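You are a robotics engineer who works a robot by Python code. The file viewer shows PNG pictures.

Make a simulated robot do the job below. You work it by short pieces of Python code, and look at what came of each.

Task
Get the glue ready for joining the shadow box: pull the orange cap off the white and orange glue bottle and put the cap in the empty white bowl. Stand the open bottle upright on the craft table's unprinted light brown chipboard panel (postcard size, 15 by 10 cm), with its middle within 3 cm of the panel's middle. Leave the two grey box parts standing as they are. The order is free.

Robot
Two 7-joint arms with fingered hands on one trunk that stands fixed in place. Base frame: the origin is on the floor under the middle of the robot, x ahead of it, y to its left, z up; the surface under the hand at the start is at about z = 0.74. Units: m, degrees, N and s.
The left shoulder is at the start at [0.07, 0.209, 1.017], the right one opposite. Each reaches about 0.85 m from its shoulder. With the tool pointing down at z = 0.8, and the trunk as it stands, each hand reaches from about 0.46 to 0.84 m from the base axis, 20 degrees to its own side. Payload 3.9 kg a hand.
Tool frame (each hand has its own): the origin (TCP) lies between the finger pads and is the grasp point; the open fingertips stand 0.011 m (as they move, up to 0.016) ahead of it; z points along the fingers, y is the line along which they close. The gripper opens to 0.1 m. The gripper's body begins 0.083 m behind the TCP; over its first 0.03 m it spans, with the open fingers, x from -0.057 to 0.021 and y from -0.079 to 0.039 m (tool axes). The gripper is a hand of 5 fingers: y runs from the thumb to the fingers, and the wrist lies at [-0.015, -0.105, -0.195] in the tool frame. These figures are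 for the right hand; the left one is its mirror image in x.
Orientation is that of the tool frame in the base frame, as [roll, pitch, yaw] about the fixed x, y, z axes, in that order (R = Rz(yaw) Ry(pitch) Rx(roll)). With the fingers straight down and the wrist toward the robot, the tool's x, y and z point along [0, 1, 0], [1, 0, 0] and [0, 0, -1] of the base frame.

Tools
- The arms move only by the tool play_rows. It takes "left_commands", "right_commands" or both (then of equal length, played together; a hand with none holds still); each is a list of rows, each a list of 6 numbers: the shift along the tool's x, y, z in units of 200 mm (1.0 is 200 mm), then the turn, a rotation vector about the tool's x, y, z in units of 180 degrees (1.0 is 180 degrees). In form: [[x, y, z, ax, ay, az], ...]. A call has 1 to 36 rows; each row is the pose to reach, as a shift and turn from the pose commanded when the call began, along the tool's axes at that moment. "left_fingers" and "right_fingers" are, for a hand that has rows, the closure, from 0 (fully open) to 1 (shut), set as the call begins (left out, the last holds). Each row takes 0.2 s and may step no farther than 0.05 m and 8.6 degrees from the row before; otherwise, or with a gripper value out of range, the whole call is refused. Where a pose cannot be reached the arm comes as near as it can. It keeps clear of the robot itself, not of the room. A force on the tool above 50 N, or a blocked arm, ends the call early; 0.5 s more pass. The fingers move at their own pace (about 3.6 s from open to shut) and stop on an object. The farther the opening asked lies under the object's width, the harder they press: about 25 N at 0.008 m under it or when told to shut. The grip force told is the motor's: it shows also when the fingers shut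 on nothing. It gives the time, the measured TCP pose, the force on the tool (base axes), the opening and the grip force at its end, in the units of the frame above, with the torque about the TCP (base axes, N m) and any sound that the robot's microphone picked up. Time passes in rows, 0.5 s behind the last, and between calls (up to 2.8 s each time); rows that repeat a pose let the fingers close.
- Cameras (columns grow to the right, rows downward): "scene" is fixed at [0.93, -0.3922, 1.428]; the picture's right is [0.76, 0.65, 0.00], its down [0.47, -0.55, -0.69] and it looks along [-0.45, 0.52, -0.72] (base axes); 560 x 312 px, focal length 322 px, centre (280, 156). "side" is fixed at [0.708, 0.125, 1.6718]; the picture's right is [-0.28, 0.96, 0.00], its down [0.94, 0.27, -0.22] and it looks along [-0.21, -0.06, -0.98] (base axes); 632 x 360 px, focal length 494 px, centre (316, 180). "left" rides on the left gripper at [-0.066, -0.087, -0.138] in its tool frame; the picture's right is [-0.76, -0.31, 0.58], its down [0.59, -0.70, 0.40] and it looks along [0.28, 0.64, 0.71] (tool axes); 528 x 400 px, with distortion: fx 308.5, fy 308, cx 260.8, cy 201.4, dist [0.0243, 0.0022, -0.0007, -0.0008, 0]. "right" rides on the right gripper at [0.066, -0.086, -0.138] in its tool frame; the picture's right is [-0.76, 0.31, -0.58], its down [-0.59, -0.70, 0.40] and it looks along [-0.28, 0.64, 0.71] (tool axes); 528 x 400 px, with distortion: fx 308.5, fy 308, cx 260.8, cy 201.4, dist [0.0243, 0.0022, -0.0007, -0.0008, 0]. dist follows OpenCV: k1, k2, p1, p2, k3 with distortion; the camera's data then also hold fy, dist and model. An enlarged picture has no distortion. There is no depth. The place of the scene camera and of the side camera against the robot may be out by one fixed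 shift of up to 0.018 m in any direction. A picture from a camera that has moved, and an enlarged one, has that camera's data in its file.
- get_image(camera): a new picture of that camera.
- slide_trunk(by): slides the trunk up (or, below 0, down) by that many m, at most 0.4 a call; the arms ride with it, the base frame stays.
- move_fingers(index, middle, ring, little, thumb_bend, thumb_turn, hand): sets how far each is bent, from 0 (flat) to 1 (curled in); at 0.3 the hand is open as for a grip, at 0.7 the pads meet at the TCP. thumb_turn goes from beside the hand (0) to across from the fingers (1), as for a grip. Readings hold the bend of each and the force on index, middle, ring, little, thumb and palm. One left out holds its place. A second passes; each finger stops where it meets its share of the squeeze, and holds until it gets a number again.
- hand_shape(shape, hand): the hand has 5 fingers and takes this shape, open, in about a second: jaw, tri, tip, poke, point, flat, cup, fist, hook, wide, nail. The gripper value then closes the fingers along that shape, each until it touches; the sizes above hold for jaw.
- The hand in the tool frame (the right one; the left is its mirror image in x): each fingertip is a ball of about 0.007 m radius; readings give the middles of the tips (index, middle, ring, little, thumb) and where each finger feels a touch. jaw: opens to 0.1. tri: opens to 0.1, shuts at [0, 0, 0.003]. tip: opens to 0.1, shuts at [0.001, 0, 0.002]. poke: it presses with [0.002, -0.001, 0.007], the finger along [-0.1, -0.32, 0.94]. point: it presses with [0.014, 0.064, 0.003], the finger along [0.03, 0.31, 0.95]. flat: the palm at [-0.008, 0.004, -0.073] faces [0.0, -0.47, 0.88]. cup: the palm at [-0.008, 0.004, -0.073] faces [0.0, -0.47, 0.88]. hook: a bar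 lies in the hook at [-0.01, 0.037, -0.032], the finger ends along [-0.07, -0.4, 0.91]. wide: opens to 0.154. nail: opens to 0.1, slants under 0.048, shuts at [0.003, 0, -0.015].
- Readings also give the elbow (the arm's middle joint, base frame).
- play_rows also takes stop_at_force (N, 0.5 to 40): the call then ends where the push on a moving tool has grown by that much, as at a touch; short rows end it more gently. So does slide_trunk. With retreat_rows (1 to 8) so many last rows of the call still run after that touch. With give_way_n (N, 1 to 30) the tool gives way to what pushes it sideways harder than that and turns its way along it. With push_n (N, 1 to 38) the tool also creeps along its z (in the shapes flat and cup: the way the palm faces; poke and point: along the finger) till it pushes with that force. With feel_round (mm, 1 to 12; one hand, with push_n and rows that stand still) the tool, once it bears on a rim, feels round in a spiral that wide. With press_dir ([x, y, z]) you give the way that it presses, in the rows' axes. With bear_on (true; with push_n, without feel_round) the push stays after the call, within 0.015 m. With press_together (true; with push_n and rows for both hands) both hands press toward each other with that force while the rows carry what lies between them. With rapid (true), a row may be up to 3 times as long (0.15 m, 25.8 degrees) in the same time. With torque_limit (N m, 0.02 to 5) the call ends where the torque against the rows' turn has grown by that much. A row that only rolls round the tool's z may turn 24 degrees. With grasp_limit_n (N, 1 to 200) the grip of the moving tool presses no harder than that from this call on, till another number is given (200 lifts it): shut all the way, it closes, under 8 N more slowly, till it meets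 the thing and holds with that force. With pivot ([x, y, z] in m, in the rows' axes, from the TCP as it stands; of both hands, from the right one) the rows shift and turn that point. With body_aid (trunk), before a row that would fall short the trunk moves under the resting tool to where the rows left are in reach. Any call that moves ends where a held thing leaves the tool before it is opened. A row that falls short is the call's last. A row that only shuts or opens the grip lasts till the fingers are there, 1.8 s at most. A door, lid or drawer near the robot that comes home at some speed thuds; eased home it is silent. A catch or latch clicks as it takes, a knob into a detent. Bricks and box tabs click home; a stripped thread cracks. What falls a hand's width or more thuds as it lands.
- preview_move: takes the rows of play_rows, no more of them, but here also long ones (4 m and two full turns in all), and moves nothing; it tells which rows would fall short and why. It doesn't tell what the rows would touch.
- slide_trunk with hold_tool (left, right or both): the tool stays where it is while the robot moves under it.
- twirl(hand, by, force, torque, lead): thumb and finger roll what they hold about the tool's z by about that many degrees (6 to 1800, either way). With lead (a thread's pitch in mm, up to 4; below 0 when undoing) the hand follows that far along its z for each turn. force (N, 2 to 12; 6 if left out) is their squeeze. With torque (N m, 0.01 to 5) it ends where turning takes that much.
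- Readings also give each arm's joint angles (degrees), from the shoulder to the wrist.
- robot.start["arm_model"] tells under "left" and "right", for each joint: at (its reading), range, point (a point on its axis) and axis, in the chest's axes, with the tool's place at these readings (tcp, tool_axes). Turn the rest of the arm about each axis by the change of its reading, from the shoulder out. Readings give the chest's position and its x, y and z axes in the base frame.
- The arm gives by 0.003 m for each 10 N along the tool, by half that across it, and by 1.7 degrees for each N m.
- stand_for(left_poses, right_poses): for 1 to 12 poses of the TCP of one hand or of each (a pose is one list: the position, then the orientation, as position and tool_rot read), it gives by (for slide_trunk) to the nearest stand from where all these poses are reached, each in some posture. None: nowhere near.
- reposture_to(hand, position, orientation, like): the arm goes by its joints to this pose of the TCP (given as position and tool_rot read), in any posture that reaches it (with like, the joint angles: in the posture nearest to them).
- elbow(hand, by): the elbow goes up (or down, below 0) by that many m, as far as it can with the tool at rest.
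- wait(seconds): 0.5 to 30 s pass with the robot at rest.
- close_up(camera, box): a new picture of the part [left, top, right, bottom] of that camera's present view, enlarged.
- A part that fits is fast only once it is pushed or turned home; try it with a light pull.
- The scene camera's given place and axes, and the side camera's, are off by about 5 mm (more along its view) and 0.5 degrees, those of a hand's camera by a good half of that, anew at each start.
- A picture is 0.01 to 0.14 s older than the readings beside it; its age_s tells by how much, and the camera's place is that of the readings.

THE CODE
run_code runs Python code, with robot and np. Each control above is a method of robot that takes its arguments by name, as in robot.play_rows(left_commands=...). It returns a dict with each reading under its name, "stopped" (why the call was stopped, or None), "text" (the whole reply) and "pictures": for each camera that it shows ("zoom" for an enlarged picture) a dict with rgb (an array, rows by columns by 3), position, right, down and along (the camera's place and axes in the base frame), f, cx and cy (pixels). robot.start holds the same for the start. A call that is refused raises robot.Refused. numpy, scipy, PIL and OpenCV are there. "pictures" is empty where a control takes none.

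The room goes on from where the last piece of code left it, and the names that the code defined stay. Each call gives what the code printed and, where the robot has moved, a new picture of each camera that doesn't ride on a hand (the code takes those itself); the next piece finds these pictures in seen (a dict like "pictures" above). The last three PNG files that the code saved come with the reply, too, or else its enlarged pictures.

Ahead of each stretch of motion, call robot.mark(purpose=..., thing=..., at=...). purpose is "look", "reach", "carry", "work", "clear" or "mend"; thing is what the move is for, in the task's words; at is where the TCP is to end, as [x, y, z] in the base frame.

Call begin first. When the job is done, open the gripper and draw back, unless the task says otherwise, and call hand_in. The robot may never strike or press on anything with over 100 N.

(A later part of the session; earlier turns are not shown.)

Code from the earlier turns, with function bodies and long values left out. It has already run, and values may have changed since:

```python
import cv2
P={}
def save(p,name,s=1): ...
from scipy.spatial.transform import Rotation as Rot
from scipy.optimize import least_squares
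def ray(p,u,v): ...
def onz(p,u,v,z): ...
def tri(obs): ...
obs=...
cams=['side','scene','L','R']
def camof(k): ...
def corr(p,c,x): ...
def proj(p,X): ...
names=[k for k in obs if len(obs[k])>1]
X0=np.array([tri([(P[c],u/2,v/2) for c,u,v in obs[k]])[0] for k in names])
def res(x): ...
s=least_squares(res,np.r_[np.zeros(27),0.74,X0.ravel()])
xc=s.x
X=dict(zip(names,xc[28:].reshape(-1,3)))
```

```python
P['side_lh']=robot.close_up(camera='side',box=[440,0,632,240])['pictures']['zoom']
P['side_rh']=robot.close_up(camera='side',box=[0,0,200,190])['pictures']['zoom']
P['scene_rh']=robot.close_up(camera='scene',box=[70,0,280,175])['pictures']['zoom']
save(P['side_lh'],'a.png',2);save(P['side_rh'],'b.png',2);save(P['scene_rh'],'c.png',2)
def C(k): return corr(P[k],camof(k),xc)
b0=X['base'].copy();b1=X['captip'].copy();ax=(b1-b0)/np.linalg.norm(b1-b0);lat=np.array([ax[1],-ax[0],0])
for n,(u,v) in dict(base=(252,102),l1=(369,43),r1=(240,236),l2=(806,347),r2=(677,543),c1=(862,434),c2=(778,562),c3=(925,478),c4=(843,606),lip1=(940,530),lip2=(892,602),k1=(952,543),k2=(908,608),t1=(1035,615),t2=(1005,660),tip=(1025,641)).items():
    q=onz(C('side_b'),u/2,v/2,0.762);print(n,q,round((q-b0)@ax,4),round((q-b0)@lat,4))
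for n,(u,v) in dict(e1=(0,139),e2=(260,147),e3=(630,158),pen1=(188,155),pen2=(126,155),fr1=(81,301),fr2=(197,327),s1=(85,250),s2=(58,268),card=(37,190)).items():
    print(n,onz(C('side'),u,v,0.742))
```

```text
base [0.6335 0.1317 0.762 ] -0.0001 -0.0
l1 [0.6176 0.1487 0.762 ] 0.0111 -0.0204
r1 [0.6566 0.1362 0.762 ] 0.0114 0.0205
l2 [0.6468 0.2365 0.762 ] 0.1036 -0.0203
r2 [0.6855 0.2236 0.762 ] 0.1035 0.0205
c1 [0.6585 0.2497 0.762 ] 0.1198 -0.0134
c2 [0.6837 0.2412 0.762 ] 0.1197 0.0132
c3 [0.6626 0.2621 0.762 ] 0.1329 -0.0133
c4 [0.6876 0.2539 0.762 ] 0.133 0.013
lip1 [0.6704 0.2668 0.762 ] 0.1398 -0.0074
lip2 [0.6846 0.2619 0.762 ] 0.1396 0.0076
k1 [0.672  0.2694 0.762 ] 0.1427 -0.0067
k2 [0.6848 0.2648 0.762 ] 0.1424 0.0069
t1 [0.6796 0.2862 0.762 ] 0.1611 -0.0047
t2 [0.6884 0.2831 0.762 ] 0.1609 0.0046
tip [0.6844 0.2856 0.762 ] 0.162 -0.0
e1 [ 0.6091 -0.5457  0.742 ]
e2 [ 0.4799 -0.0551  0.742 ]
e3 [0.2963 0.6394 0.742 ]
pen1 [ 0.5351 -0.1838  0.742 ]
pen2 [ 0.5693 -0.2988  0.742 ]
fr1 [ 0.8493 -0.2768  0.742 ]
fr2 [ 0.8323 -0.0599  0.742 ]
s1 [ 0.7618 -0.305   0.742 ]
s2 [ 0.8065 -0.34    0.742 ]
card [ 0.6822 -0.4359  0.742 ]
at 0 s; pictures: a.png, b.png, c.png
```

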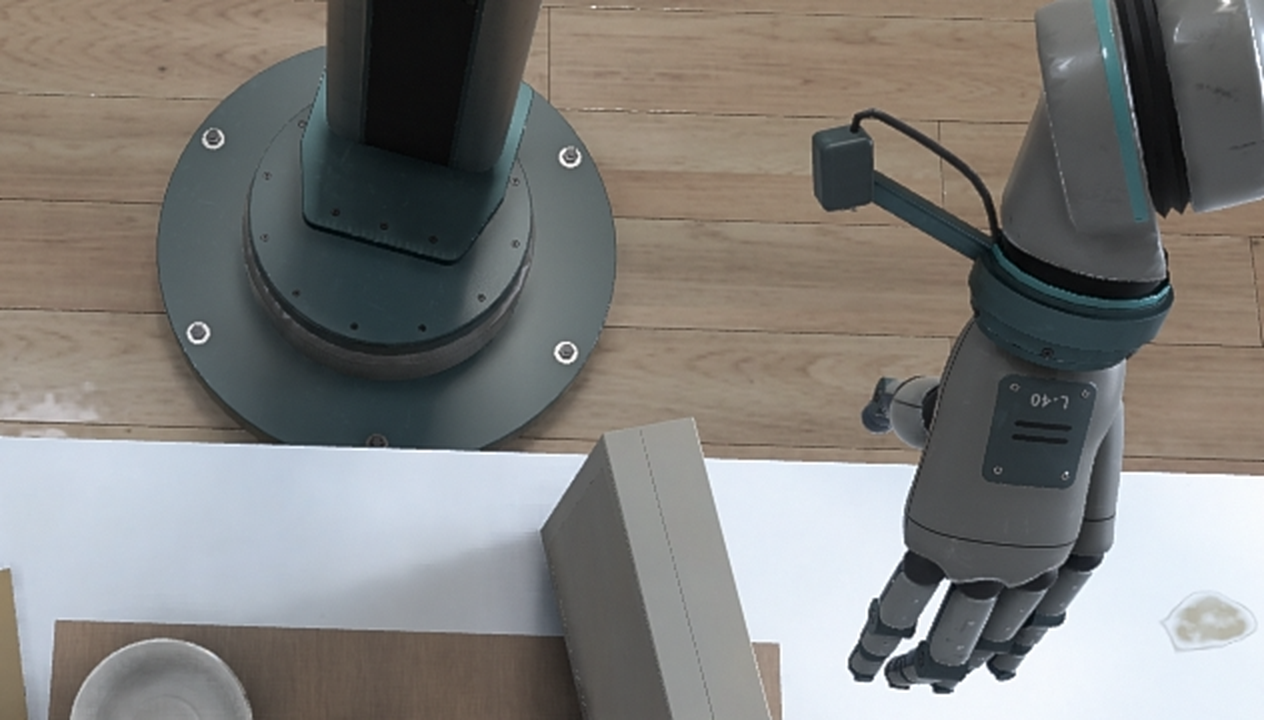

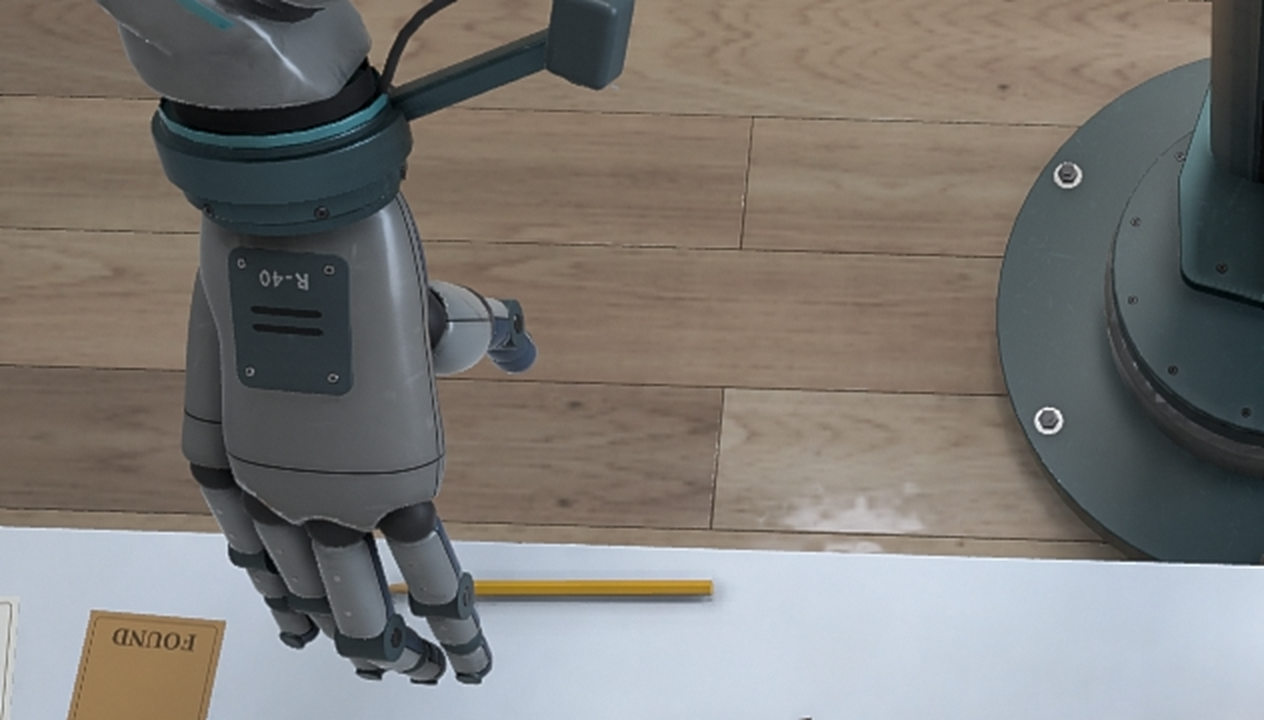

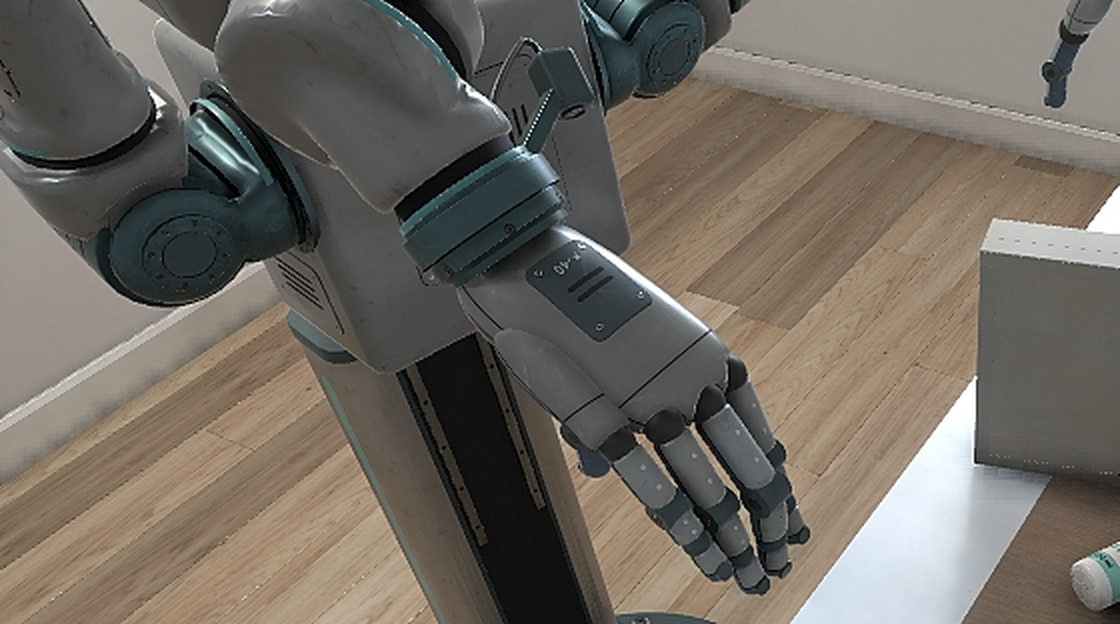

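```python
AM=robot.start['arm_model']
def Rm(rpy): return Rot.from_euler('xyz',rpy,degrees=True).as_matrix()
def rpy(R): return Rot.from_matrix(R).as_euler('xyz',degrees=True)
def rv(a,deg): return Rot.from_rotvec(np.asarray(a,float)/np.linalg.norm(a)*np.radians(deg)).as_matrix()
def rod(a,t):
    K=np.array([[0,-a[2],a[1]],[a[2],0,-a[0]],[-a[1],a[0],0]]);return np.eye(3)+np.sin(t)*K+(1-np.cos(t))*K@K
MM={h:dict(at=np.array(AM[h]['at']),pt=np.array(AM[h]['point']),ax=np.array(AM[h]['axis'])/np.linalg.norm(AM[h]['axis'],axis=1)[:,None],tcp=np.array(AM[h]['tcp']),R=Rot.from_matrix(np.array(AM[h]['tool_axes']).T).as_matrix(),rg=np.array(AM[h]['range'])) for h in AM}
def fk(h,q,cz=1.0162):
    m=MM[h];R=np.eye(3);t=np.array([-0.0005,-0.0001,cz+0.0006]);pts=[];axs=[]
    for i in range(7):
        pts.append(R@m['pt'][i]+t);axs.append(R@m['ax'][i])
        Ri=rod(m['ax'][i],np.radians(q[i]-m['at'][i]))
        t=R@(m['pt'][i]-Ri@m['pt'][i])+t;R=R@Ri
    return R@m['tcp']+t,R@m['R'],np.array(pts),np.array(axs)
def ik(h,p,R,q0,cz=1.0162,it=60):
    q=np.array(q0,float);rg=MM[h]['rg']
    for _ in range(it):
        pp,RR,pts,axs=fk(h,q,cz)
        e=np.r_[p-pp,0.3*Rot.from_matrix(R@RR.T).as_rotvec()]
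        if np.linalg.norm(e)<1e-4:break
        J=np.vstack([np.cross(axs,pp-pts).T,0.3*axs.T])
        for _2 in range(2):
            dq=np.degrees(J.T@np.linalg.solve(J@J.T+1e-4*np.eye(6),e))
            bad=((q<=rg[:,0]+1.01)&(dq<0))|((q>=rg[:,1]-1.01)&(dq>0))
            if not bad.any():break
            J[:,bad]=0
        dq*=min(1,10/max(1e-9,abs(dq).max()));q=np.clip(q+dq,rg[:,0]+1,rg[:,1]-1)
    return q,np.linalg.norm(e)
def seg(a,b,r0,r1,n): return [np.r_[np.array(a)*(1-t)+np.array(b)*t,r0*(1-t)+r1*t] for t in np.linspace(0,1,n)]
def hand_sph(h,op=0.1):
    S={}
    k=op/0.1; bul=0.005*4*k*(1-k)
    F=[]
    for (x,z0,z1,kx,ky,kz) in [(0.006,0,0.002,0.013,0.024,-0.078),(-0.011,0.004,0.004,-0.008,0.028,-0.076),(-0.028,0,0,-0.028,0.024,-0.078),(-0.043,-0.021,-0.012,-0.047,0.010,-0.083)]:
        tip=np.array([x,0.007+op/2,z1+(z0-z1)*k+bul]);kn=np.array([kx,ky,kz]);mid=(tip+kn)/2+[0,0.014+0.008*(1-k),0]
        F+=seg(kn,mid,0.011,0.010,4)+seg(mid,tip,0.010,0.007,5)
    S['fing']=F
    S['thumb']=seg([0.003,-0.03,-0.10],[0,-0.035-0.02*k,-0.04],0.019,0.012,5)+seg([0,-0.035-0.02*k,-0.04],[0,-0.008-op/2,0.003+bul],0.012,0.008,5)
    S['palm']=seg([0.005,0.016,-0.087],[-0.003,-0.05,-0.128],0.017,0.022,6)+seg([-0.041,0.006,-0.088],[-0.027,-0.05,-0.128],0.017,0.022,6)+seg([-0.017,0.018,-0.088],[-0.015,-0.05,-0.128],0.018,0.024,6)
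    a=np.array([0,0.6,0.8]);u=np.array([0,0.8,-0.6]);w=np.array([-0.015,-0.105,-0.195])
    S['ring']=[np.r_[w+a*0.068+0.024*(np.cos(t)*u+np.sin(t)*np.array([1,0,0])),0.015] for t in np.linspace(0,2*np.pi,12,endpoint=False)]
    c=np.array([0.066,-0.086,-0.138]);al=np.array([-0.28,0.64,0.71])
    S['cam']=seg(c-al*0.006,c-al*0.024,0.016,0.016,3)+seg(c-al*0.015,w+a*0.066+[0.035,-0.01,0.007],0.007,0.007,5)
    out={}
    for n in S:
        A=np.array(S[n])
        if h=='left':A[:,0]*=-1
        out[n]=A
    return out
def world_sph(h,p,R,op=0.1,q=None,cz=1.0162):
    W={n:np.c_[A[:,:3]@R.T+p,A[:,3]] for n,A in hand_sph(h,op).items()}
    if q is not None:
        _,_,pts,axs=fk(h,q,cz)
        f=(pts[5]-pts[4]);f/=np.linalg.norm(f);a6=axs[5]*np.sign(axs[5]@f)
        W['wrist']=np.array(seg(pts[6],pts[5],0.033,0.04,3)+seg(pts[5],pts[5]-a6*0.04,0.04,0.05,3))
        W['fore']=np.array(seg(pts[5]-a6*0.05,pts[5]-f*0.14,0.05,0.05,4)+seg(pts[5]-f*0.14,pts[3],0.05,0.06,6))
        W['upper']=np.array(seg(pts[3],pts[1],0.06,0.06,6))
    return W
def overlay(p,Ws,s=2):
    im=cv2.resize(p['rgb'],None,fx=s,fy=s,interpolation=cv2.INTER_CUBIC)
    for W in Ws:
        for A in W.values():
            for x in A:
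                z=(x[:3]-p['position'])@p['along']
                if z<0.03: continue
                uv=proj(p,x[:3])*s
                if abs(uv).max()<5000: cv2.circle(im,(int(uv[0]),int(uv[1])),int(s*p['f']*x[3]/z),(0,255,0),1)
    return im
st=robot.start
Ws=[world_sph(h,np.array(st[h+'_position']),Rm(st[h+'_tool_rot']),0.1,st[h+'_joint angles']) for h in ['left','right']]
save(overlay(C('side_lh'),Ws),'a.png');save(overlay(C('scene'),Ws,2.5),'b.png');save(overlay(C('side_rh'),Ws),'c.png')
```

```text
at 0 s; pictures: a.png, b.png, c.png
```

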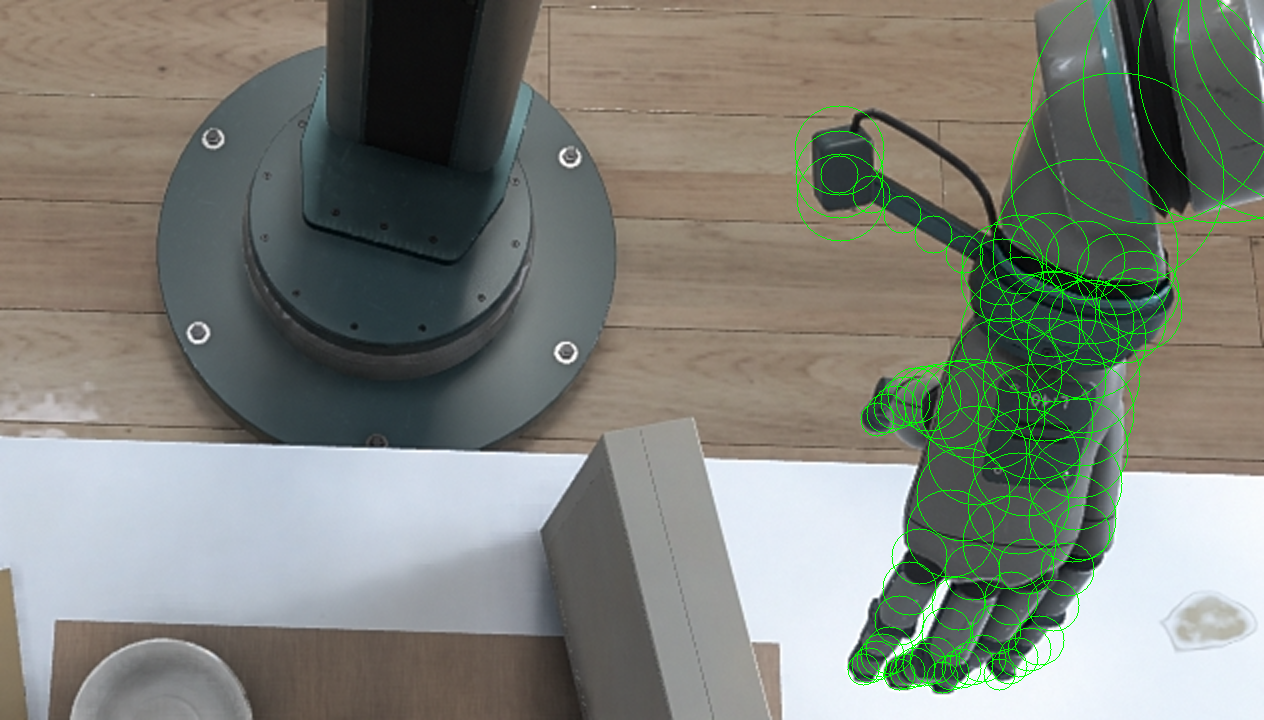

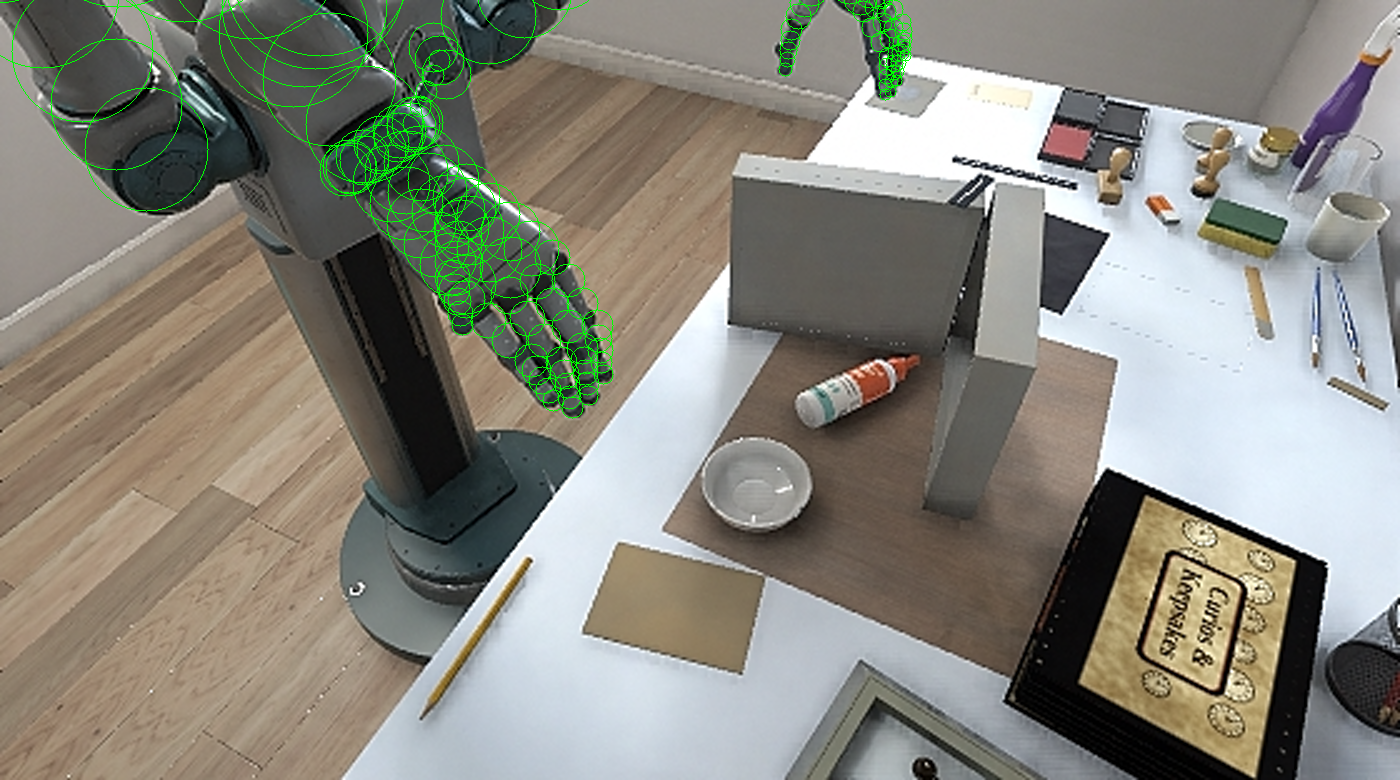

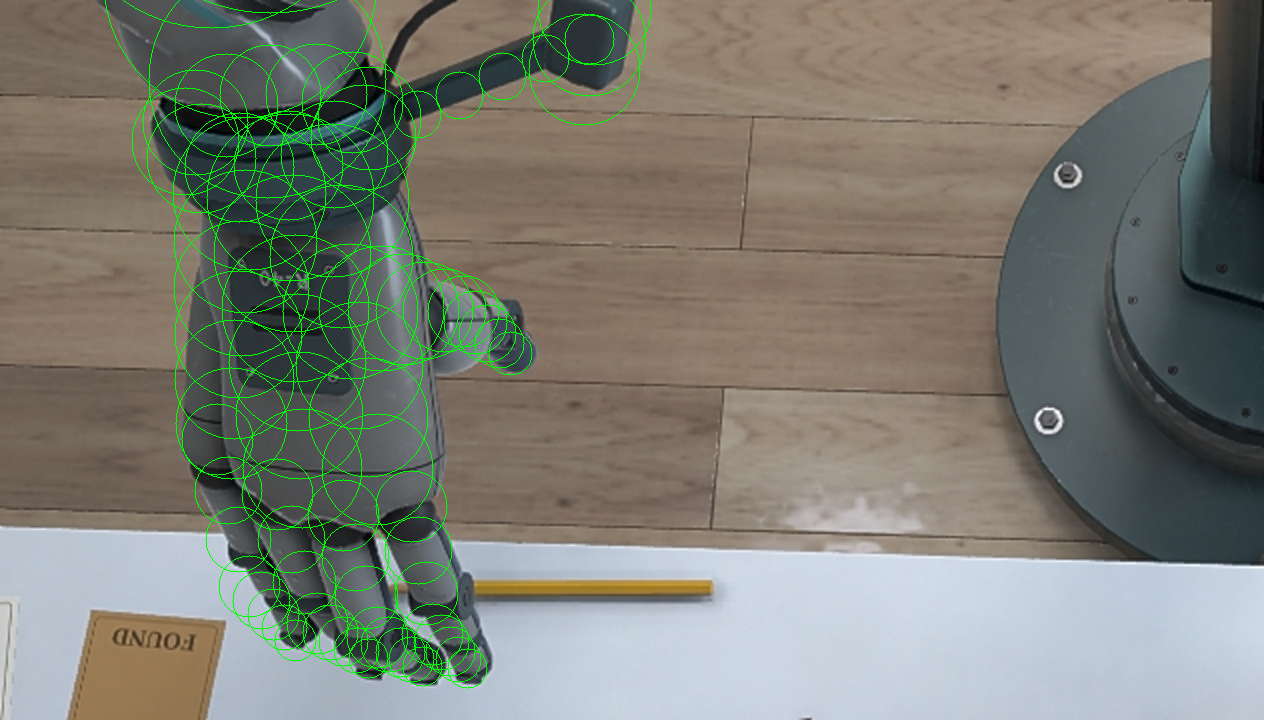

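```python
ZT=0.7412
def unit(v): v=np.asarray(v,float);return v/np.linalg.norm(v)
def mkbox(a,b,th,side,top):
    a=np.array(a);b=np.array(b);u=unit(b-a);n=np.array([-u[1],u[0]])*side
    R=np.array([[u[0],n[0],0],[u[1],n[1],0],[0,0,1]])
    return dict(c=np.r_[(a+b)/2+n*th/2,(ZT+top)/2],R=R,h=np.array([np.linalg.norm(b-a)/2,th/2,(top-ZT)/2]))
print('A top far in',onz(C('side_w'),772/2,604/2,0.957),onz(C('scene_w'),702/2,121/2,0.957))
BX={'A':mkbox([0.465,0.2035],[0.699,0.326],0.048,1,0.959),'B':mkbox([0.7928,0.117],[0.6867,0.3662],0.05,-1,0.961)}
# bowl rim
rim=[('side_p',690,425),('side_p',1098,425),('side_p',895,218),('side_p',895,629),('scene_p',520,160),('scene_p',772,165),('scene_p',645,57),('R_p',401,245),('R_p',165,72),('R_p',200,394)]
sb=least_squares(lambda x:[np.linalg.norm(onz(C(c),u/2,v/2,x[2])[:2]-x[:2])-x[3] for c,u,v in rim],[0.657,0.015,0.78,0.055]);print('bowl',sb.x,sb.fun)
BOWL=sb.x
eN=unit([0.6394+0.5457,0.6091-0.2963]);e0=np.array([0.4799,-0.0551])
def dbox(B,A):
    d=abs((A[:,:3]-B['c'])@B['R'])-B['h'];return np.linalg.norm(np.maximum(d,0),axis=1)+np.minimum(d.max(1),0)-A[:,3]
def dtab(A):
    a=-(A[:,:2]-e0)@eN;b=A[:,2]-ZT
    return np.hypot(np.maximum(a,0),np.maximum(b,0))+np.minimum(np.maximum(a,b),0)-A[:,3]
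def dbowl(A):
    a=np.linalg.norm(A[:,:2]-BOWL[:2],axis=1)-BOWL[3];b=A[:,2]-BOWL[2]
    return np.hypot(np.maximum(a,0),np.maximum(b,0))+np.minimum(np.maximum(a,b),0)-A[:,3]
def clear(W):
    o={}
    for n,f in [('A',lambda A:dbox(BX['A'],A)),('B',lambda A:dbox(BX['B'],A)),('T',dtab),('bowl',dbowl)]:
        d={k:f(A).min() for k,A in W.items()};k=min(d,key=d.get);o[n]=(int(round(1000*d[k])),k)
    return o
b0=np.array([0.6335,0.1317,0.762]);ax=unit([0.6844-0.6335,0.2856-0.1317,0]);lat=np.array([ax[1],-ax[0],0])
def graspR(ax,phi,th):
    lat=np.array([ax[1],-ax[0],0]);R0=np.c_[ax,lat,[0,0,-1]]
    return R0@rv([1,0,0],phi)@rv([0,1,0],-th)
qR=np.array(st['right_joint angles']);qL=np.array(st['left_joint angles'])
PAN=np.mean([X[k] for k in ['pan_nl','pan_nr','pan_fr','pan_fl']],0);print('panel',PAN)
for s_,phi,th in [(0.03,0,0),(0.03,10,0),(0.04,10,0),(0.04,10,-10),(0.05,10,-15),(0.06,10,-20),(0.06,15,0),(0.06,20,0),(0.065,15,0),(0.065,20,0),(0.065,25,0),(0.07,20,0),(0.07,25,0),(0.06,20,3),(0.06,25,3),(0.075,20,-3)]:
    R=graspR(ax,phi,th);p=b0+ax*s_
    q,e=ik('right',p,R,qR)
    print(s_,phi,th,clear(world_sph('right',p,R,0.056,q)),q.round(),round(e,4))
```

```text
A top far in [0.6976 0.3227 0.957 ] [0.6964 0.322  0.957 ]
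bowl [0.6571 0.0145 0.7767 0.0552] [-0.0002 -0.0002  0.0001 -0.0001  0.0002  0.0001 -0.0002 -0.      0.0003  0.    ]
panel [ 0.6742 -0.1254  0.743 ]
0.03 0 0 {'A': (-19, 'fore'), 'B': (69, 'fing'), 'T': (5, 'fing'), 'bowl': (31, 'fing')} [ 95. -22.  62.  37. -78. -82. 109.] 0.0001
0.03 10 0 {'A': (2, 'cam'), 'B': (65, 'fing'), 'T': (-1, 'fing'), 'bowl': (29, 'fing')} [ 85. -22.  90.  27. -93. -91.  98.] 0.0065
0.04 10 0 {'A': (-5, 'cam'), 'B': (59, 'fing'), 'T': (-1, 'fing'), 'bowl': (38, 'fing')} [ 85. -22.  90.  28. -93. -90.  99.] 0.0138
0.04 10 -10 {'A': (16, 'cam'), 'B': (63, 'fing'), 'T': (-3, 'fing'), 'bowl': (31, 'fing')} [102. -22.  45.  38. -50. -65.  99.] 0.0001
0.05 10 -15 {'A': (19, 'cam'), 'B': (58, 'fing'), 'T': (-4, 'fing'), 'bowl': (36, 'fing')} [105. -22.  40.  42. -47. -56. 100.] 0.0
0.06 10 -20 {'A': (23, 'fore'), 'B': (54, 'fing'), 'T': (-6, 'fing'), 'bowl': (42, 'fing')} [106. -22.  37.  45. -47. -49. 102.] 0.0
0.06 15 0 {'A': (-8, 'cam'), 'B': (44, 'fing'), 'T': (-4, 'fing'), 'bowl': (57, 'fing')} [ 87. -22.  86.  26. -84. -88.  97.] 0.0353
0.06 20 0 {'A': (3, 'cam'), 'B': (42, 'fing'), 'T': (-7, 'fing'), 'bowl': (56, 'fing')} [ 87. -22.  85.  24. -77. -89.  94.] 0.0424
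0.065 15 0 {'A': (-12, 'cam'), 'B': (40, 'fing'), 'T': (-4, 'fing'), 'bowl': (62, 'fing')} [ 87. -22.  86.  26. -85. -88.  97.] 0.0389
0.065 20 0 {'A': (0, 'cam'), 'B': (39, 'fing'), 'T': (-7, 'fing'), 'bowl': (61, 'fing')} [ 88. -22.  84.  24. -77. -88.  94.] 0.0459
0.065 25 0 {'A': (11, 'cam'), 'B': (37, 'fing'), 'T': (-9, 'fing'), 'bowl': (60, 'fing')} [ 88. -22.  84.  22. -71. -89.  92.] 0.0536
0.07 20 0 {'A': (-4, 'cam'), 'B': (36, 'fing'), 'T': (-7, 'fing'), 'bowl': (66, 'fing')} [ 88. -22.  83.  25. -76. -88.  94.] 0.0495
0.07 25 0 {'A': (8, 'cam'), 'B': (34, 'fing'), 'T': (-9, 'fing'), 'bowl': (65, 'fing')} [ 88. -22.  84.  23. -71. -89.  92.] 0.0571
0.06 20 3 {'A': (-3, 'cam'), 'B': (41, 'fing'), 'T': (-6, 'fing'), 'bowl': (58, 'fing')} [ 88. -22.  83.  25. -76. -90.  94.] 0.0495
0.06 25 3 {'A': (8, 'cam'), 'B': (38, 'fing'), 'T': (-9, 'fing'), 'bowl': (57, 'fing')} [ 88. -22.  84.  23. -71. -92.  91.] 0.0572
0.075 20 -3 {'A': (-1, 'cam'), 'B': (34, 'fing'), 'T': (-7, 'fing'), 'bowl': (68, 'fing')} [ 87. -22.  84.  24. -77. -85.  95.] 0.0459
at 0 s; pictures: none, as the robot has not moved
```

```python
for s_,phi,th in [(0.045,0,-20),(0.045,5,-20),(0.05,0,-25),(0.05,5,-25),(0.055,5,-25),(0.06,5,-25),(0.06,5,-30),(0.06,0,-30),(0.055,8,-25),(0.05,8,-22)]:
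    R=graspR(ax,phi,th);p=b0+ax*s_+[0,0,0.007]
    q,e=ik('right',p,R,qR)
    W=world_sph('right',p,R,0.065,q)
    print(s_,phi,th,clear(W),round(dbox(BX['A'],W['cam']).min(),3),q.round(),round(e,4))
CMD={h:(np.array(st[h+'_position']),Rm(st[h+'_tool_rot'])) for h in ['left','right']}
def rows_of(h,poses,base=None):
    p0,R0=base or CMD[h]
    return [[float(v) for v in np.r_[R0.T@(np.asarray(p)-p0)/0.2,Rot.from_matrix(R0.T@R).as_rotvec()/np.pi]] for p,R in poses]
def hd(a): return np.array([np.cos(np.radians(a)),np.sin(np.radians(a)),0])
UP=np.array([0,0,1.])
R1=graspR(ax,5,-25);p1=b0+ax*0.055+UP*0.007
a2=hd(62);b2=np.array([PAN[0],PAN[1],0.7637])-a2*0.065
R2=graspR(a2,5,-25);p2=b2+a2*0.055+UP*0.007
R3=graspR(a2,0,12);p3=b2+a2*0.075+UP*0.002
Q=rv(np.cross(a2,UP),90);R4=Q@R3;p4=PAN+Q@(p3-b2)
way=[(p1+[-0.02,-0.08,0.12],R1),(p1,R1),(p1+[-0.01,-0.04,0.07],R1),(p2+UP*0.07,R2),(p2,R2),(p3,R3),(p4+UP*0.02,R4),(p4,R4)]
r=robot.preview_move(right_commands=rows_of('right',way));print(r['text'],r.keys())
q=qR
for p,R in way:
    q,e=ik('right',p,R,q);print(p,q.round(),round(e,4),clear(world_sph('right',p,R,0.05,q)))
def downR(yh): return np.c_[hd(yh+90),hd(yh),-UP]
for yh in [-10,-25,-40]:
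    RL=downR(yh)
    wl=[(np.array([0.6,0.08,1.03]),downR((yh+11)/2)),(PAN+UP*0.22,RL),(PAN+UP*0.153,RL),(PAN+UP*0.2,RL),(np.r_[BOWL[:2],0.9],RL),(np.r_[BOWL[:2],0.77],RL)]
    print(yh,robot.preview_move(left_commands=rows_of('left',wl))['text'])
    q=qL
    for p,R in wl:
        q,e=ik('left',p,R,q);print(p,q.round(),round(e,4),clear(world_sph('left',p,R,0.03,q)),fk('left',q)[2][3])
```

```text
0.045 0 -20 {'A': (11, 'cam'), 'B': (67, 'fing'), 'T': (7, 'fing'), 'bowl': (33, 'fing')} 0.011 [115. -22.  34.  61. -66. -41. 121.] 0.0
0.045 5 -20 {'A': (22, 'cam'), 'B': (65, 'fing'), 'T': (4, 'fing'), 'bowl': (31, 'fing')} 0.022 [114. -22.  33.  57. -53. -41. 110.] 0.0001
0.05 0 -25 {'A': (18, 'cam'), 'B': (66, 'fing'), 'T': (5, 'fing'), 'bowl': (33, 'fing')} 0.018 [117. -22.  32.  64. -71. -34. 128.] 0.0
0.05 5 -25 {'A': (29, 'cam'), 'B': (64, 'fing'), 'T': (1, 'fing'), 'bowl': (31, 'fing')} 0.029 [116. -22.  31.  60. -57. -34. 115.] 0.0
0.055 5 -25 {'A': (25, 'cam'), 'B': (60, 'fing'), 'T': (1, 'fing'), 'bowl': (36, 'fing')} 0.025 [115. -22.  32.  59. -57. -35. 114.] 0.0
0.06 5 -25 {'A': (22, 'cam'), 'B': (57, 'fing'), 'T': (1, 'fing'), 'bowl': (40, 'fing')} 0.022 [113. -22.  33.  57. -58. -36. 114.] 0.0
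0.06 5 -30 {'A': (32, 'cam'), 'B': (59, 'fing'), 'T': (-1, 'fing'), 'bowl': (36, 'fing')} 0.032 [116. -22.  30.  62. -63. -28. 121.] 0.0001
0.06 0 -30 {'A': (21, 'cam'), 'B': (59, 'fing'), 'T': (3, 'fing'), 'bowl': (38, 'fing')} 0.021 [116. -22.  31.  65. -80. -30. 136.] 0.0
0.055 8 -25 {'A': (32, 'cam'), 'B': (59, 'fing'), 'T': (0, 'fing'), 'bowl': (35, 'fing')} 0.032 [114. -22.  31.  56. -48. -36. 107.] 0.0
0.05 8 -22 {'A': (29, 'cam'), 'B': (61, 'fing'), 'T': (1, 'fing'), 'bowl': (32, 'fing')} 0.029 [113. -22.  32.  55. -47. -40. 105.] 0.0
every row is in reach
right fingertips at the last pose, as now bent (base frame): [[0.722, -0.152, 0.824], [0.724, -0.152, 0.807], [0.721, -0.159, 0.791], [0.706, -0.178, 0.78], [0.623, -0.097, 0.817]] dict_keys(['stopped', 'text', 'every row is in reach', 'right fingertips at the last pose, as now bent (base frame)', 'pictures'])
[0.6308 0.1039 0.889 ] [145. -22.  20.  81.  -8. -25.  76.] 0.0 {'A': (127, 'fore'), 'B': (112, 'fing'), 'T': (122, 'fing'), 'bowl': (86, 'fing')}
[0.6508 0.1839 0.769 ] [115. -22.  32.  59. -57. -35. 114.] 0.0 {'A': (25, 'cam'), 'B': (62, 'fing'), 'T': (2, 'fing'), 'bowl': (36, 'fing')}
[0.6408 0.1439 0.839 ] [128. -13.  36.  72. -55. -36. 112.] 0.0 {'A': (75, 'cam'), 'B': (87, 'fing'), 'T': (72, 'fing'), 'bowl': (50, 'fing')}
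[ 0.6695 -0.1342  0.8407] [137.  16.  19.  92. -66. -23. 102.] 0.0 {'A': (313, 'cam'), 'B': (268, 'fing'), 'T': (73, 'fing'), 'bowl': (88, 'thumb')}
[ 0.6695 -0.1342  0.7707] [131.   3.   8.  91. -78.  -6. 117.] 0.0 {'A': (308, 'cam'), 'B': (268, 'fing'), 'T': (3, 'fing'), 'bowl': (68, 'thumb')}
[ 0.6789 -0.1166  0.7657] [119.  -6.  22.  66. -52. -61.  97.] 0.0 {'A': (196, 'fore'), 'B': (166, 'cam'), 'T': (9, 'thumb'), 'bowl': (43, 'thumb')}
[ 0.6732 -0.1272  0.838 ] [  85.   60.   80.  104. -163.  -26.  171.] 0.0539 {'A': (350, 'thumb'), 'B': (257, 'thumb'), 'T': (50, 'fing'), 'bowl': (80, 'thumb')}
[ 0.6732 -0.1272  0.818 ] [  83.   59.   80.  103. -163.  -27.  171.] 0.062 {'A': (350, 'thumb'), 'B': (257, 'thumb'), 'T': (30, 'fing'), 'bowl': (68, 'thumb')}
-10 every row is in reach
left fingertips at the last pose, as now bent (base frame): [[0.709, -0.001, 0.77], [0.714, 0.016, 0.766], [0.718, 0.032, 0.77], [0.717, 0.048, 0.791], [0.599, 0.025, 0.767]]
[0.6  0.08 1.03] [ 138.   30.   61.   89.   78.   80. -148.] 0.0 {'A': (158, 'fing'), 'B': (165, 'fing'), 'T': (274, 'thumb'), 'bowl': (240, 'fing')} [0.2548 0.3315 1.2025]
[ 0.6742 -0.1254  0.963 ] [ 116.   -9.   67.   43.   82.   74. -158.] 0.0001 {'A': (167, 'fore'), 'B': (213, 'fing'), 'T': (207, 'fing'), 'bowl': (188, 'fing')} [0.3267 0.1376 1.1295]
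[ 0.6742 -0.1254  0.896 ] [ 112.   -7.   64.   50.   79.   67. -149.] 0.0 {'A': (139, 'fore'), 'B': (208, 'fing'), 'T': (140, 'fing'), 'bowl': (127, 'fing')} [0.3374 0.1494 1.1097]
[ 0.6742 -0.1254  0.943 ] [ 115.   -8.   66.   46.   82.   72. -155.] 0.0001 {'A': (159, 'fore'), 'B': (210, 'fing'), 'T': (187, 'fing'), 'bowl': (169, 'fing')} [0.3301 0.1425 1.1247]
[0.6571 0.0145 0.9   ] [ 120.   20.   61.   80.   76.   62. -145.] 0.0 {'A': (118, 'fore'), 'B': (103, 'fing'), 'T': (144, 'fing'), 'bowl': (108, 'fing')} [0.3193 0.2843 1.1425]
[0.6571 0.0145 0.77  ] [ 109.   19.   55.   81.   65.   50. -129.] 0.0 {'A': (31, 'fore'), 'B': (103, 'fing'), 'T': (14, 'fing'), 'bowl': (-22, 'fing')} [0.3413 0.277  1.09  ]
-25 every row is in reach
left fingertips at the last pose, as now bent (base frame): [[0.704, -0.014, 0.77], [0.713, 0.001, 0.766], [0.721, 0.016, 0.77], [0.723, 0.031, 0.791], [0.604, 0.039, 0.767]]
[0.6  0.08 1.03] [ 137.   32.   62.   90.   81.   76. -155.] 0.0 {'A': (163, 'fing'), 'B': (164, 'fing'), 'T': (274, 'thumb'), 'bowl': (239, 'fing')} [0.2541 0.3409 1.1966]
[ 0.6742 -0.1254  0.963 ] [ 116.   -4.   68.   48.   90.   67. -171.] 0.0059 {'A': (157, 'fore'), 'B': (221, 'fing'), 'T': (207, 'fing'), 'bowl': (186, 'thumb')} [0.3317 0.1628 1.1312]
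[ 0.6742 -0.1254  0.896 ] [ 111.   -3.   66.   51.   88.   60. -166.] 0.0 {'A': (126, 'fore'), 'B': (213, 'fing'), 'T': (140, 'fing'), 'bowl': (127, 'thumb')} [0.3419 0.1671 1.1062]
[ 0.6742 -0.1254  0.943 ] [ 114.   -4.   68.   48.   90.   65. -171.] 0.0012 {'A': (147, 'fore'), 'B': (219, 'fing'), 'T': (187, 'fing'), 'bowl': (168, 'thumb')} [0.335  0.1612 1.1225]
[0.6571 0.0145 0.9   ] [ 118.   23.   63.   78.   86.   56. -165.] 0.0 {'A': (110, 'fore'), 'B': (104, 'fing'), 'T': (144, 'fing'), 'bowl': (108, 'fing')} [0.3195 0.2989 1.132 ]
[0.6571 0.0145 0.77  ] [ 107.   22.   57.   80.   76.   42. -151.] 0.0 {'A': (19, 'fore'), 'B': (104, 'fing'), 'T': (14, 'fing'), 'bowl': (-22, 'fing')} [0.3392 0.2928 1.0809]
-40 left hand would fall short: row 2, 3, 4, 5, 6 (row 2: joint 7 at its end (1 is at the shoulder); short by 0.114 m and 13.0 degrees; another posture of the arm reaches the last pose; with body_aid the robot looks for a place from which the rows are in reach)
left fingertips at the last pose, as now bent (base frame): [[0.695, -0.025, 0.77], [0.707, -0.014, 0.766], [0.719, -0.001, 0.77], [0.725, 0.013, 0.791], [0.612, 0.052, 0.767]]
[0.6  0.08 1.03] [ 136.   34.   63.   89.   85.   73. -163.] 0.0001 {'A': (161, 'thumb'), 'B': (161, 'fing'), 'T': (274, 'thumb'), 'bowl': (239, 'fing')} [0.2543 0.3487 1.1905]
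[ 0.6742 -0.1254  0.963 ] [ 118.    5.   68.   62.   91.   55. -171.] 0.0477 {'A': (151, 'fore'), 'B': (229, 'fing'), 'T': (207, 'fing'), 'bowl': (184, 'thumb')} [0.3312 0.2083 1.1411]
[ 0.6742 -0.1254  0.896 ] [ 112.    4.   66.   62.   91.   51. -171.] 0.0329 {'A': (117, 'fore'), 'B': (216, 'palm'), 'T': (140, 'fing'), 'bowl': (124, 'thumb')} [0.3422 0.2025 1.1143]
[ 0.6742 -0.1254  0.943 ] [ 116.    5.   67.   62.   91.   54. -171.] 0.043 {'A': (141, 'fore'), 'B': (225, 'palm'), 'T': (187, 'fing'), 'bowl': (166, 'thumb')} [0.3346 0.2069 1.1335]
[0.6571 0.0145 0.9   ] [ 125.   25.   53.   84.   98.   42. -171.] 0.0511 {'A': (115, 'fore'), 'B': (110, 'fing'), 'T': (144, 'fing'), 'bowl': (108, 'fing')} [0.3021 0.3098 1.1567]
[0.6571 0.0145 0.77  ] [ 104.   26.   61.   79.   83.   39. -171.] 0.0234 {'A': (6, 'fore'), 'B': (110, 'fing'), 'T': (14, 'fing'), 'bowl': (-22, 'fing')} [0.3353 0.3116 1.0685]
at 0 s; pictures: scene, side
```

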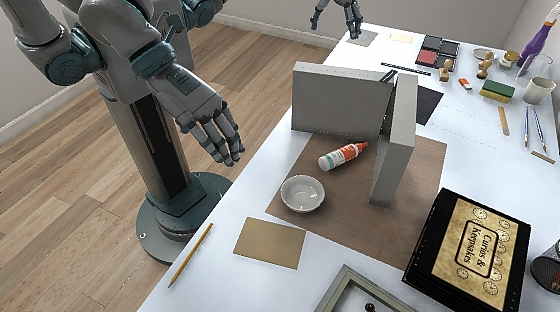

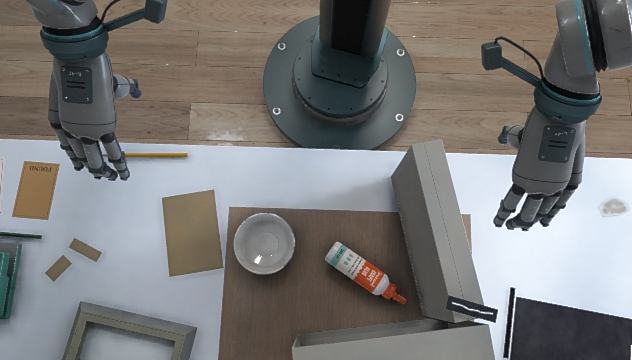

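```python
def nullscan(h,p,R,q0,op,cz=1.0162,n=30,show=4):
    out=[]
    for sg in [1,-1]:
        q,e=ik(h,p,R,q0,cz);prev=None
        for i in range(n):
            pp,RR,pts,axs=fk(h,q,cz);J=np.vstack([np.cross(axs,pp-pts).T,0.3*axs.T]);v=np.linalg.svd(J)[2][-1]
            v=v*sg*np.sign(v[2]) if prev is None else v*np.sign(v@prev);prev=v
            q2,e=ik(h,p,R,q+v*8,cz)
            if e>5e-4 or np.linalg.norm(q2-q)<1:break
            q=q2
            if i%show==0: print(sg,q.round(),fk(h,q,cz)[2][3],clear(world_sph(h,p,R,op,q,cz)))
R1=graspR(ax,5,-25);p1=b0+ax*0.053+UP*0.009
nullscan('right',p1,R1,qR,0.066)
print('stand')
q,e=ik('right',p4,R4,[100,30,50,100,-50,-70,30]);print(q,e)
nullscan('right',p4,R4,q,0.05)
from scipy.interpolate import CubicSpline,PchipInterpolator
from scipy.ndimage import gaussian_filter1d
def dense(way,blend=0.03):
    # polyline in pose space with rounded corners; metric: 1 deg = 0.0055 m
    R0=way[0][1]
    V=np.array([np.r_[p,Rot.from_matrix(R@R0.T).as_rotvec()*0.315] for p,R in way])
    L=np.r_[0,np.cumsum(np.linalg.norm(np.diff(V,axis=0),axis=1))]
    n=max(20,int(L[-1]/0.001));u=np.linspace(0,L[-1],n)
    D=np.array([np.interp(u,L,V[:,i]) for i in range(6)]).T
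    if blend>0 and len(way)>2:
        E=np.vstack([2*D[0]-D[:0:-1],D,2*D[-1]-D[-2::-1]])
        D=gaussian_filter1d(E,blend/(L[-1]/n),axis=0,mode='nearest')[n-1:2*n-1]
    return D,R0
def path(way,v=0.036,w=6.8,blend=0.03,n=None,ein=2.0,eout=2.5):
    D,R0=dense(way,blend)
    d=np.diff(D,axis=0);c=np.maximum(np.linalg.norm(d[:,:3],axis=1)/v,np.degrees(np.linalg.norm(d[:,3:],axis=1)/0.315)/w)
    T=np.r_[0,np.cumsum(c)]
    if n is None:n=int(np.ceil(T[-1]+(ein+eout)/2))
    t=np.linspace(0,n,1001);sp=np.minimum(1,np.minimum((t+1e-6)/max(ein,1e-6),(n-t+1e-6)/max(eout,1e-6)));S=np.r_[0,np.cumsum((sp[1:]+sp[:-1])/2)];S*=T[-1]/S[-1]
    s=np.interp(np.arange(1,n+1),t,S)
    E=np.array([np.interp(s,T,D[:,i]) for i in range(6)]).T
    out=[(e[:3],Rot.from_rotvec(e[3:]/0.315).as_matrix()@R0) for e in E];out[-1]=(np.array(way[-1][0]),way[-1][1])
    return out
LAST=dict(st)
def check(h,ps,op,every=2,held=None):
    q=np.array(LAST[h+'_joint angles']);cz=LAST['chest position'][2]
    for i,(p,R) in enumerate(ps):
        q,e=ik(h,p,R,q,cz)
        if i%every==0 or i==len(ps)-1:
            W=world_sph(h,p,R,op,q,cz)
            if held is not None: W['held']=np.c_[held[:,:3]@R.T+p,held[:,3]]
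            print(i,p.round(3),q.round(),round(e,3),clear(W))
    print(robot.preview_move(**{h+'_commands':rows_of(h,ps)})['text'])
def play(right=None,left=None,**kw):
    global LAST
    a={}
    if right: a['right_commands']=rows_of('right',right)
    if left: a['left_commands']=rows_of('left',left)
    r=robot.play_rows(**a,**kw);LAST={**LAST,**r}
    for h,ps in [('right',right),('left',left)]:
        if ps:
            CMD[h]=(np.array(ps[-1][0]),ps[-1][1]) if not r['stopped'] else (np.array(r[h+'_position']),Rm(r[h+'_tool_rot']))
            print(h,'err mm',(1000*(np.array(r[h+'_position'])-ps[-1][0])).round(1),'deg',np.degrees(Rot.from_matrix(Rm(r[h+'_tool_rot'])@ps[-1][1].T).as_rotvec()).round(2))
    print('stopped',r['stopped']);print(r['text'])
    return r
pre1=p1-ax*0.022+UP*0.06
ps=path([CMD['right'],(pre1-ax*0.05+UP*0.05,R1),(pre1,R1)])
check('right',ps+path([(pre1,R1),(p1,R1)],v=0.02),0.07)
```

```text
1 [114. -20.  35.  59. -62. -37. 117.] [ 0.3223 -0.096   1.1019] {'A': (27, 'cam'), 'B': (61, 'fing'), 'T': (3, 'fing'), 'bowl': (34, 'fing')}
1 [105. -11.  53.  59. -81. -49. 122.] [ 0.3434 -0.132   1.0716] {'A': (27, 'cam'), 'B': (61, 'fing'), 'T': (3, 'fing'), 'bowl': (34, 'fing')}
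1 [ 93.  -5.  73.  59. -97. -63. 123.] [ 0.3545 -0.1578  1.023 ] {'A': (27, 'cam'), 'B': (61, 'fing'), 'T': (3, 'fing'), 'bowl': (34, 'fing')}
1 [  79.   -3.   94.   59. -112.  -75.  119.] [ 0.3513 -0.1648  0.9663] {'A': (27, 'cam'), 'B': (61, 'fing'), 'T': (3, 'fing'), 'bowl': (34, 'fing')}
1 [  66.   -6.  115.   59. -128.  -84.  112.] [ 0.3337 -0.1506  0.9133] {'A': (27, 'cam'), 'B': (61, 'fing'), 'T': (3, 'fing'), 'bowl': (34, 'fing')}
1 [  55.  -14.  135.   59. -146.  -88.  102.] [ 0.3056 -0.1186  0.8755] {'A': (27, 'cam'), 'B': (61, 'fing'), 'T': (3, 'fing'), 'bowl': (34, 'fing')}
stand
[ 69.5116  58.7143  87.6444  98.1196 -43.4477  21.8316  15.4821] 1.6338946059271984e-05
1 [ 66.  59.  92.  98. -41.  21.  11.] [ 0.2293 -0.4397  0.9458] {'A': (350, 'thumb'), 'B': (257, 'thumb'), 'T': (30, 'fing'), 'bowl': (68, 'thumb')}
1 [ 52.  57. 109.  98. -27.  17.  -7.] [ 0.2168 -0.4363  0.9147] {'A': (350, 'thumb'), 'B': (257, 'thumb'), 'T': (30, 'fing'), 'bowl': (68, 'thumb')}
1 [ 42.  55. 122.  98. -11.  15. -29.] [ 0.2065 -0.4291  0.8881] {'A': (350, 'thumb'), 'B': (257, 'thumb'), 'T': (30, 'fing'), 'bowl': (68, 'thumb')}
1 [ 34.  51. 133.  98.   6.  15. -52.] [ 0.1974 -0.4186  0.8634] {'A': (350, 'thumb'), 'B': (257, 'thumb'), 'T': (30, 'fing'), 'bowl': (68, 'thumb')}
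1 [ 27.  46. 144.  98.  22.  18. -76.] [ 0.188  -0.4024  0.8368] {'A': (350, 'thumb'), 'B': (257, 'thumb'), 'T': (30, 'fing'), 'bowl': (68, 'thumb')}
-1 [ 74.  59.  83.  98. -46.  23.  19.] [ 0.2366 -0.4393  0.9634] {'A': (350, 'thumb'), 'B': (257, 'thumb'), 'T': (30, 'fing'), 'bowl': (68, 'thumb')}
-1 [ 90.  56.  62.  98. -54.  30.  33.] [ 0.2537 -0.4319  1.0033] {'A': (350, 'thumb'), 'B': (257, 'thumb'), 'T': (30, 'fing'), 'bowl': (68, 'thumb')}
-1 [106.  48.  40.  98. -58.  39.  46.] [ 0.2756 -0.4093  1.0512] {'A': (350, 'thumb'), 'B': (257, 'thumb'), 'T': (30, 'fing'), 'bowl': (68, 'thumb')}
-1 [117.  33.  21.  98. -59.  51.  58.] [ 0.3017 -0.3591  1.1028] {'A': (350, 'thumb'), 'B': (257, 'thumb'), 'T': (30, 'fing'), 'bowl': (68, 'thumb')}
-1 [121.  14.   4.  98. -56.  65.  70.] [ 0.3237 -0.2778  1.1373] {'A': (350, 'thumb'), 'B': (257, 'thumb'), 'T': (30, 'fing'), 'bowl': (68, 'thumb')}
-1 [120.  -6. -11.  98. -50.  78.  83.] [ 0.3322 -0.1826  1.1359] {'A': (350, 'thumb'), 'B': (257, 'thumb'), 'T': (30, 'fing'), 'bowl': (68, 'thumb')}
-1 [115. -22. -24.  98. -44.  85.  94.] [ 0.3272 -0.1126  1.1075] {'A': (313, 'fore'), 'B': (257, 'thumb'), 'T': (30, 'fing'), 'bowl': (68, 'thumb')}
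0 [ 0.59  -0.162  1.042] [168.   7.   7.  93.   7. -45.   7.] 0.0 {'A': (375, 'cam'), 'B': (314, 'fing'), 'T': (286, 'fing'), 'bowl': (276, 'fing')}
2 [ 0.597 -0.111  1.012] [165.   0.   9.  95.  10. -39.  15.] 0.0 {'A': (322, 'cam'), 'B': (265, 'fing'), 'T': (255, 'fing'), 'bowl': (232, 'fing')}
4 [ 0.605 -0.053  0.978] [162.  -7.  11.  95.  14. -33.  23.] 0.0 {'A': (264, 'cam'), 'B': (212, 'fing'), 'T': (220, 'fing'), 'bowl': (185, 'fing')}
6 [0.613 0.006 0.944] [157. -16.  13.  92.  18. -28.  33.] 0.0 {'A': (209, 'cam'), 'B': (167, 'fing'), 'T': (183, 'fing'), 'bowl': (147, 'fing')}
8 [0.621 0.064 0.91 ] [152. -22.  15.  87.  13. -25.  50.] 0.0 {'A': (157, 'thumb'), 'B': (131, 'fing'), 'T': (145, 'fing'), 'bowl': (110, 'fing')}
10 [0.631 0.12  0.872] [142. -22.  22.  79. -18. -25.  85.] 0.0 {'A': (106, 'fore'), 'B': (103, 'fing'), 'T': (105, 'fing'), 'bowl': (71, 'fing')}
12 [0.642 0.157 0.836] [131. -22.  27.  70. -37. -30. 102.] 0.0 {'A': (63, 'fore'), 'B': (79, 'fing'), 'T': (68, 'fing'), 'bowl': (52, 'fing')}
14 [0.644 0.163 0.827] [128. -22.  28.  68. -40. -31. 104.] 0.0 {'A': (55, 'fore'), 'B': (75, 'fing'), 'T': (60, 'fing'), 'bowl': (49, 'fing')}
16 [0.647 0.172 0.799] [122. -22.  29.  64. -49. -32. 110.] 0.0 {'A': (38, 'cam'), 'B': (68, 'fing'), 'T': (32, 'fing'), 'bowl': (40, 'fing')}
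18 [0.65  0.181 0.774] [116. -22.  31.  60. -56. -34. 114.] 0.0 {'A': (28, 'cam'), 'B': (62, 'fing'), 'T': (7, 'fing'), 'bowl': (34, 'fing')}
19 [0.65  0.182 0.771] [115. -22.  31.  59. -56. -34. 114.] 0.0 {'A': (27, 'cam'), 'B': (61, 'fing'), 'T': (4, 'fing'), 'bowl': (34, 'fing')}
every row is in reach
right fingertips at the last pose, as now bent (base frame): [[0.704, 0.17, 0.768], [0.701, 0.157, 0.757], [0.695, 0.14, 0.754], [0.685, 0.12, 0.767], [0.596, 0.201, 0.773]]
at 0 s; pictures: scene, side
```

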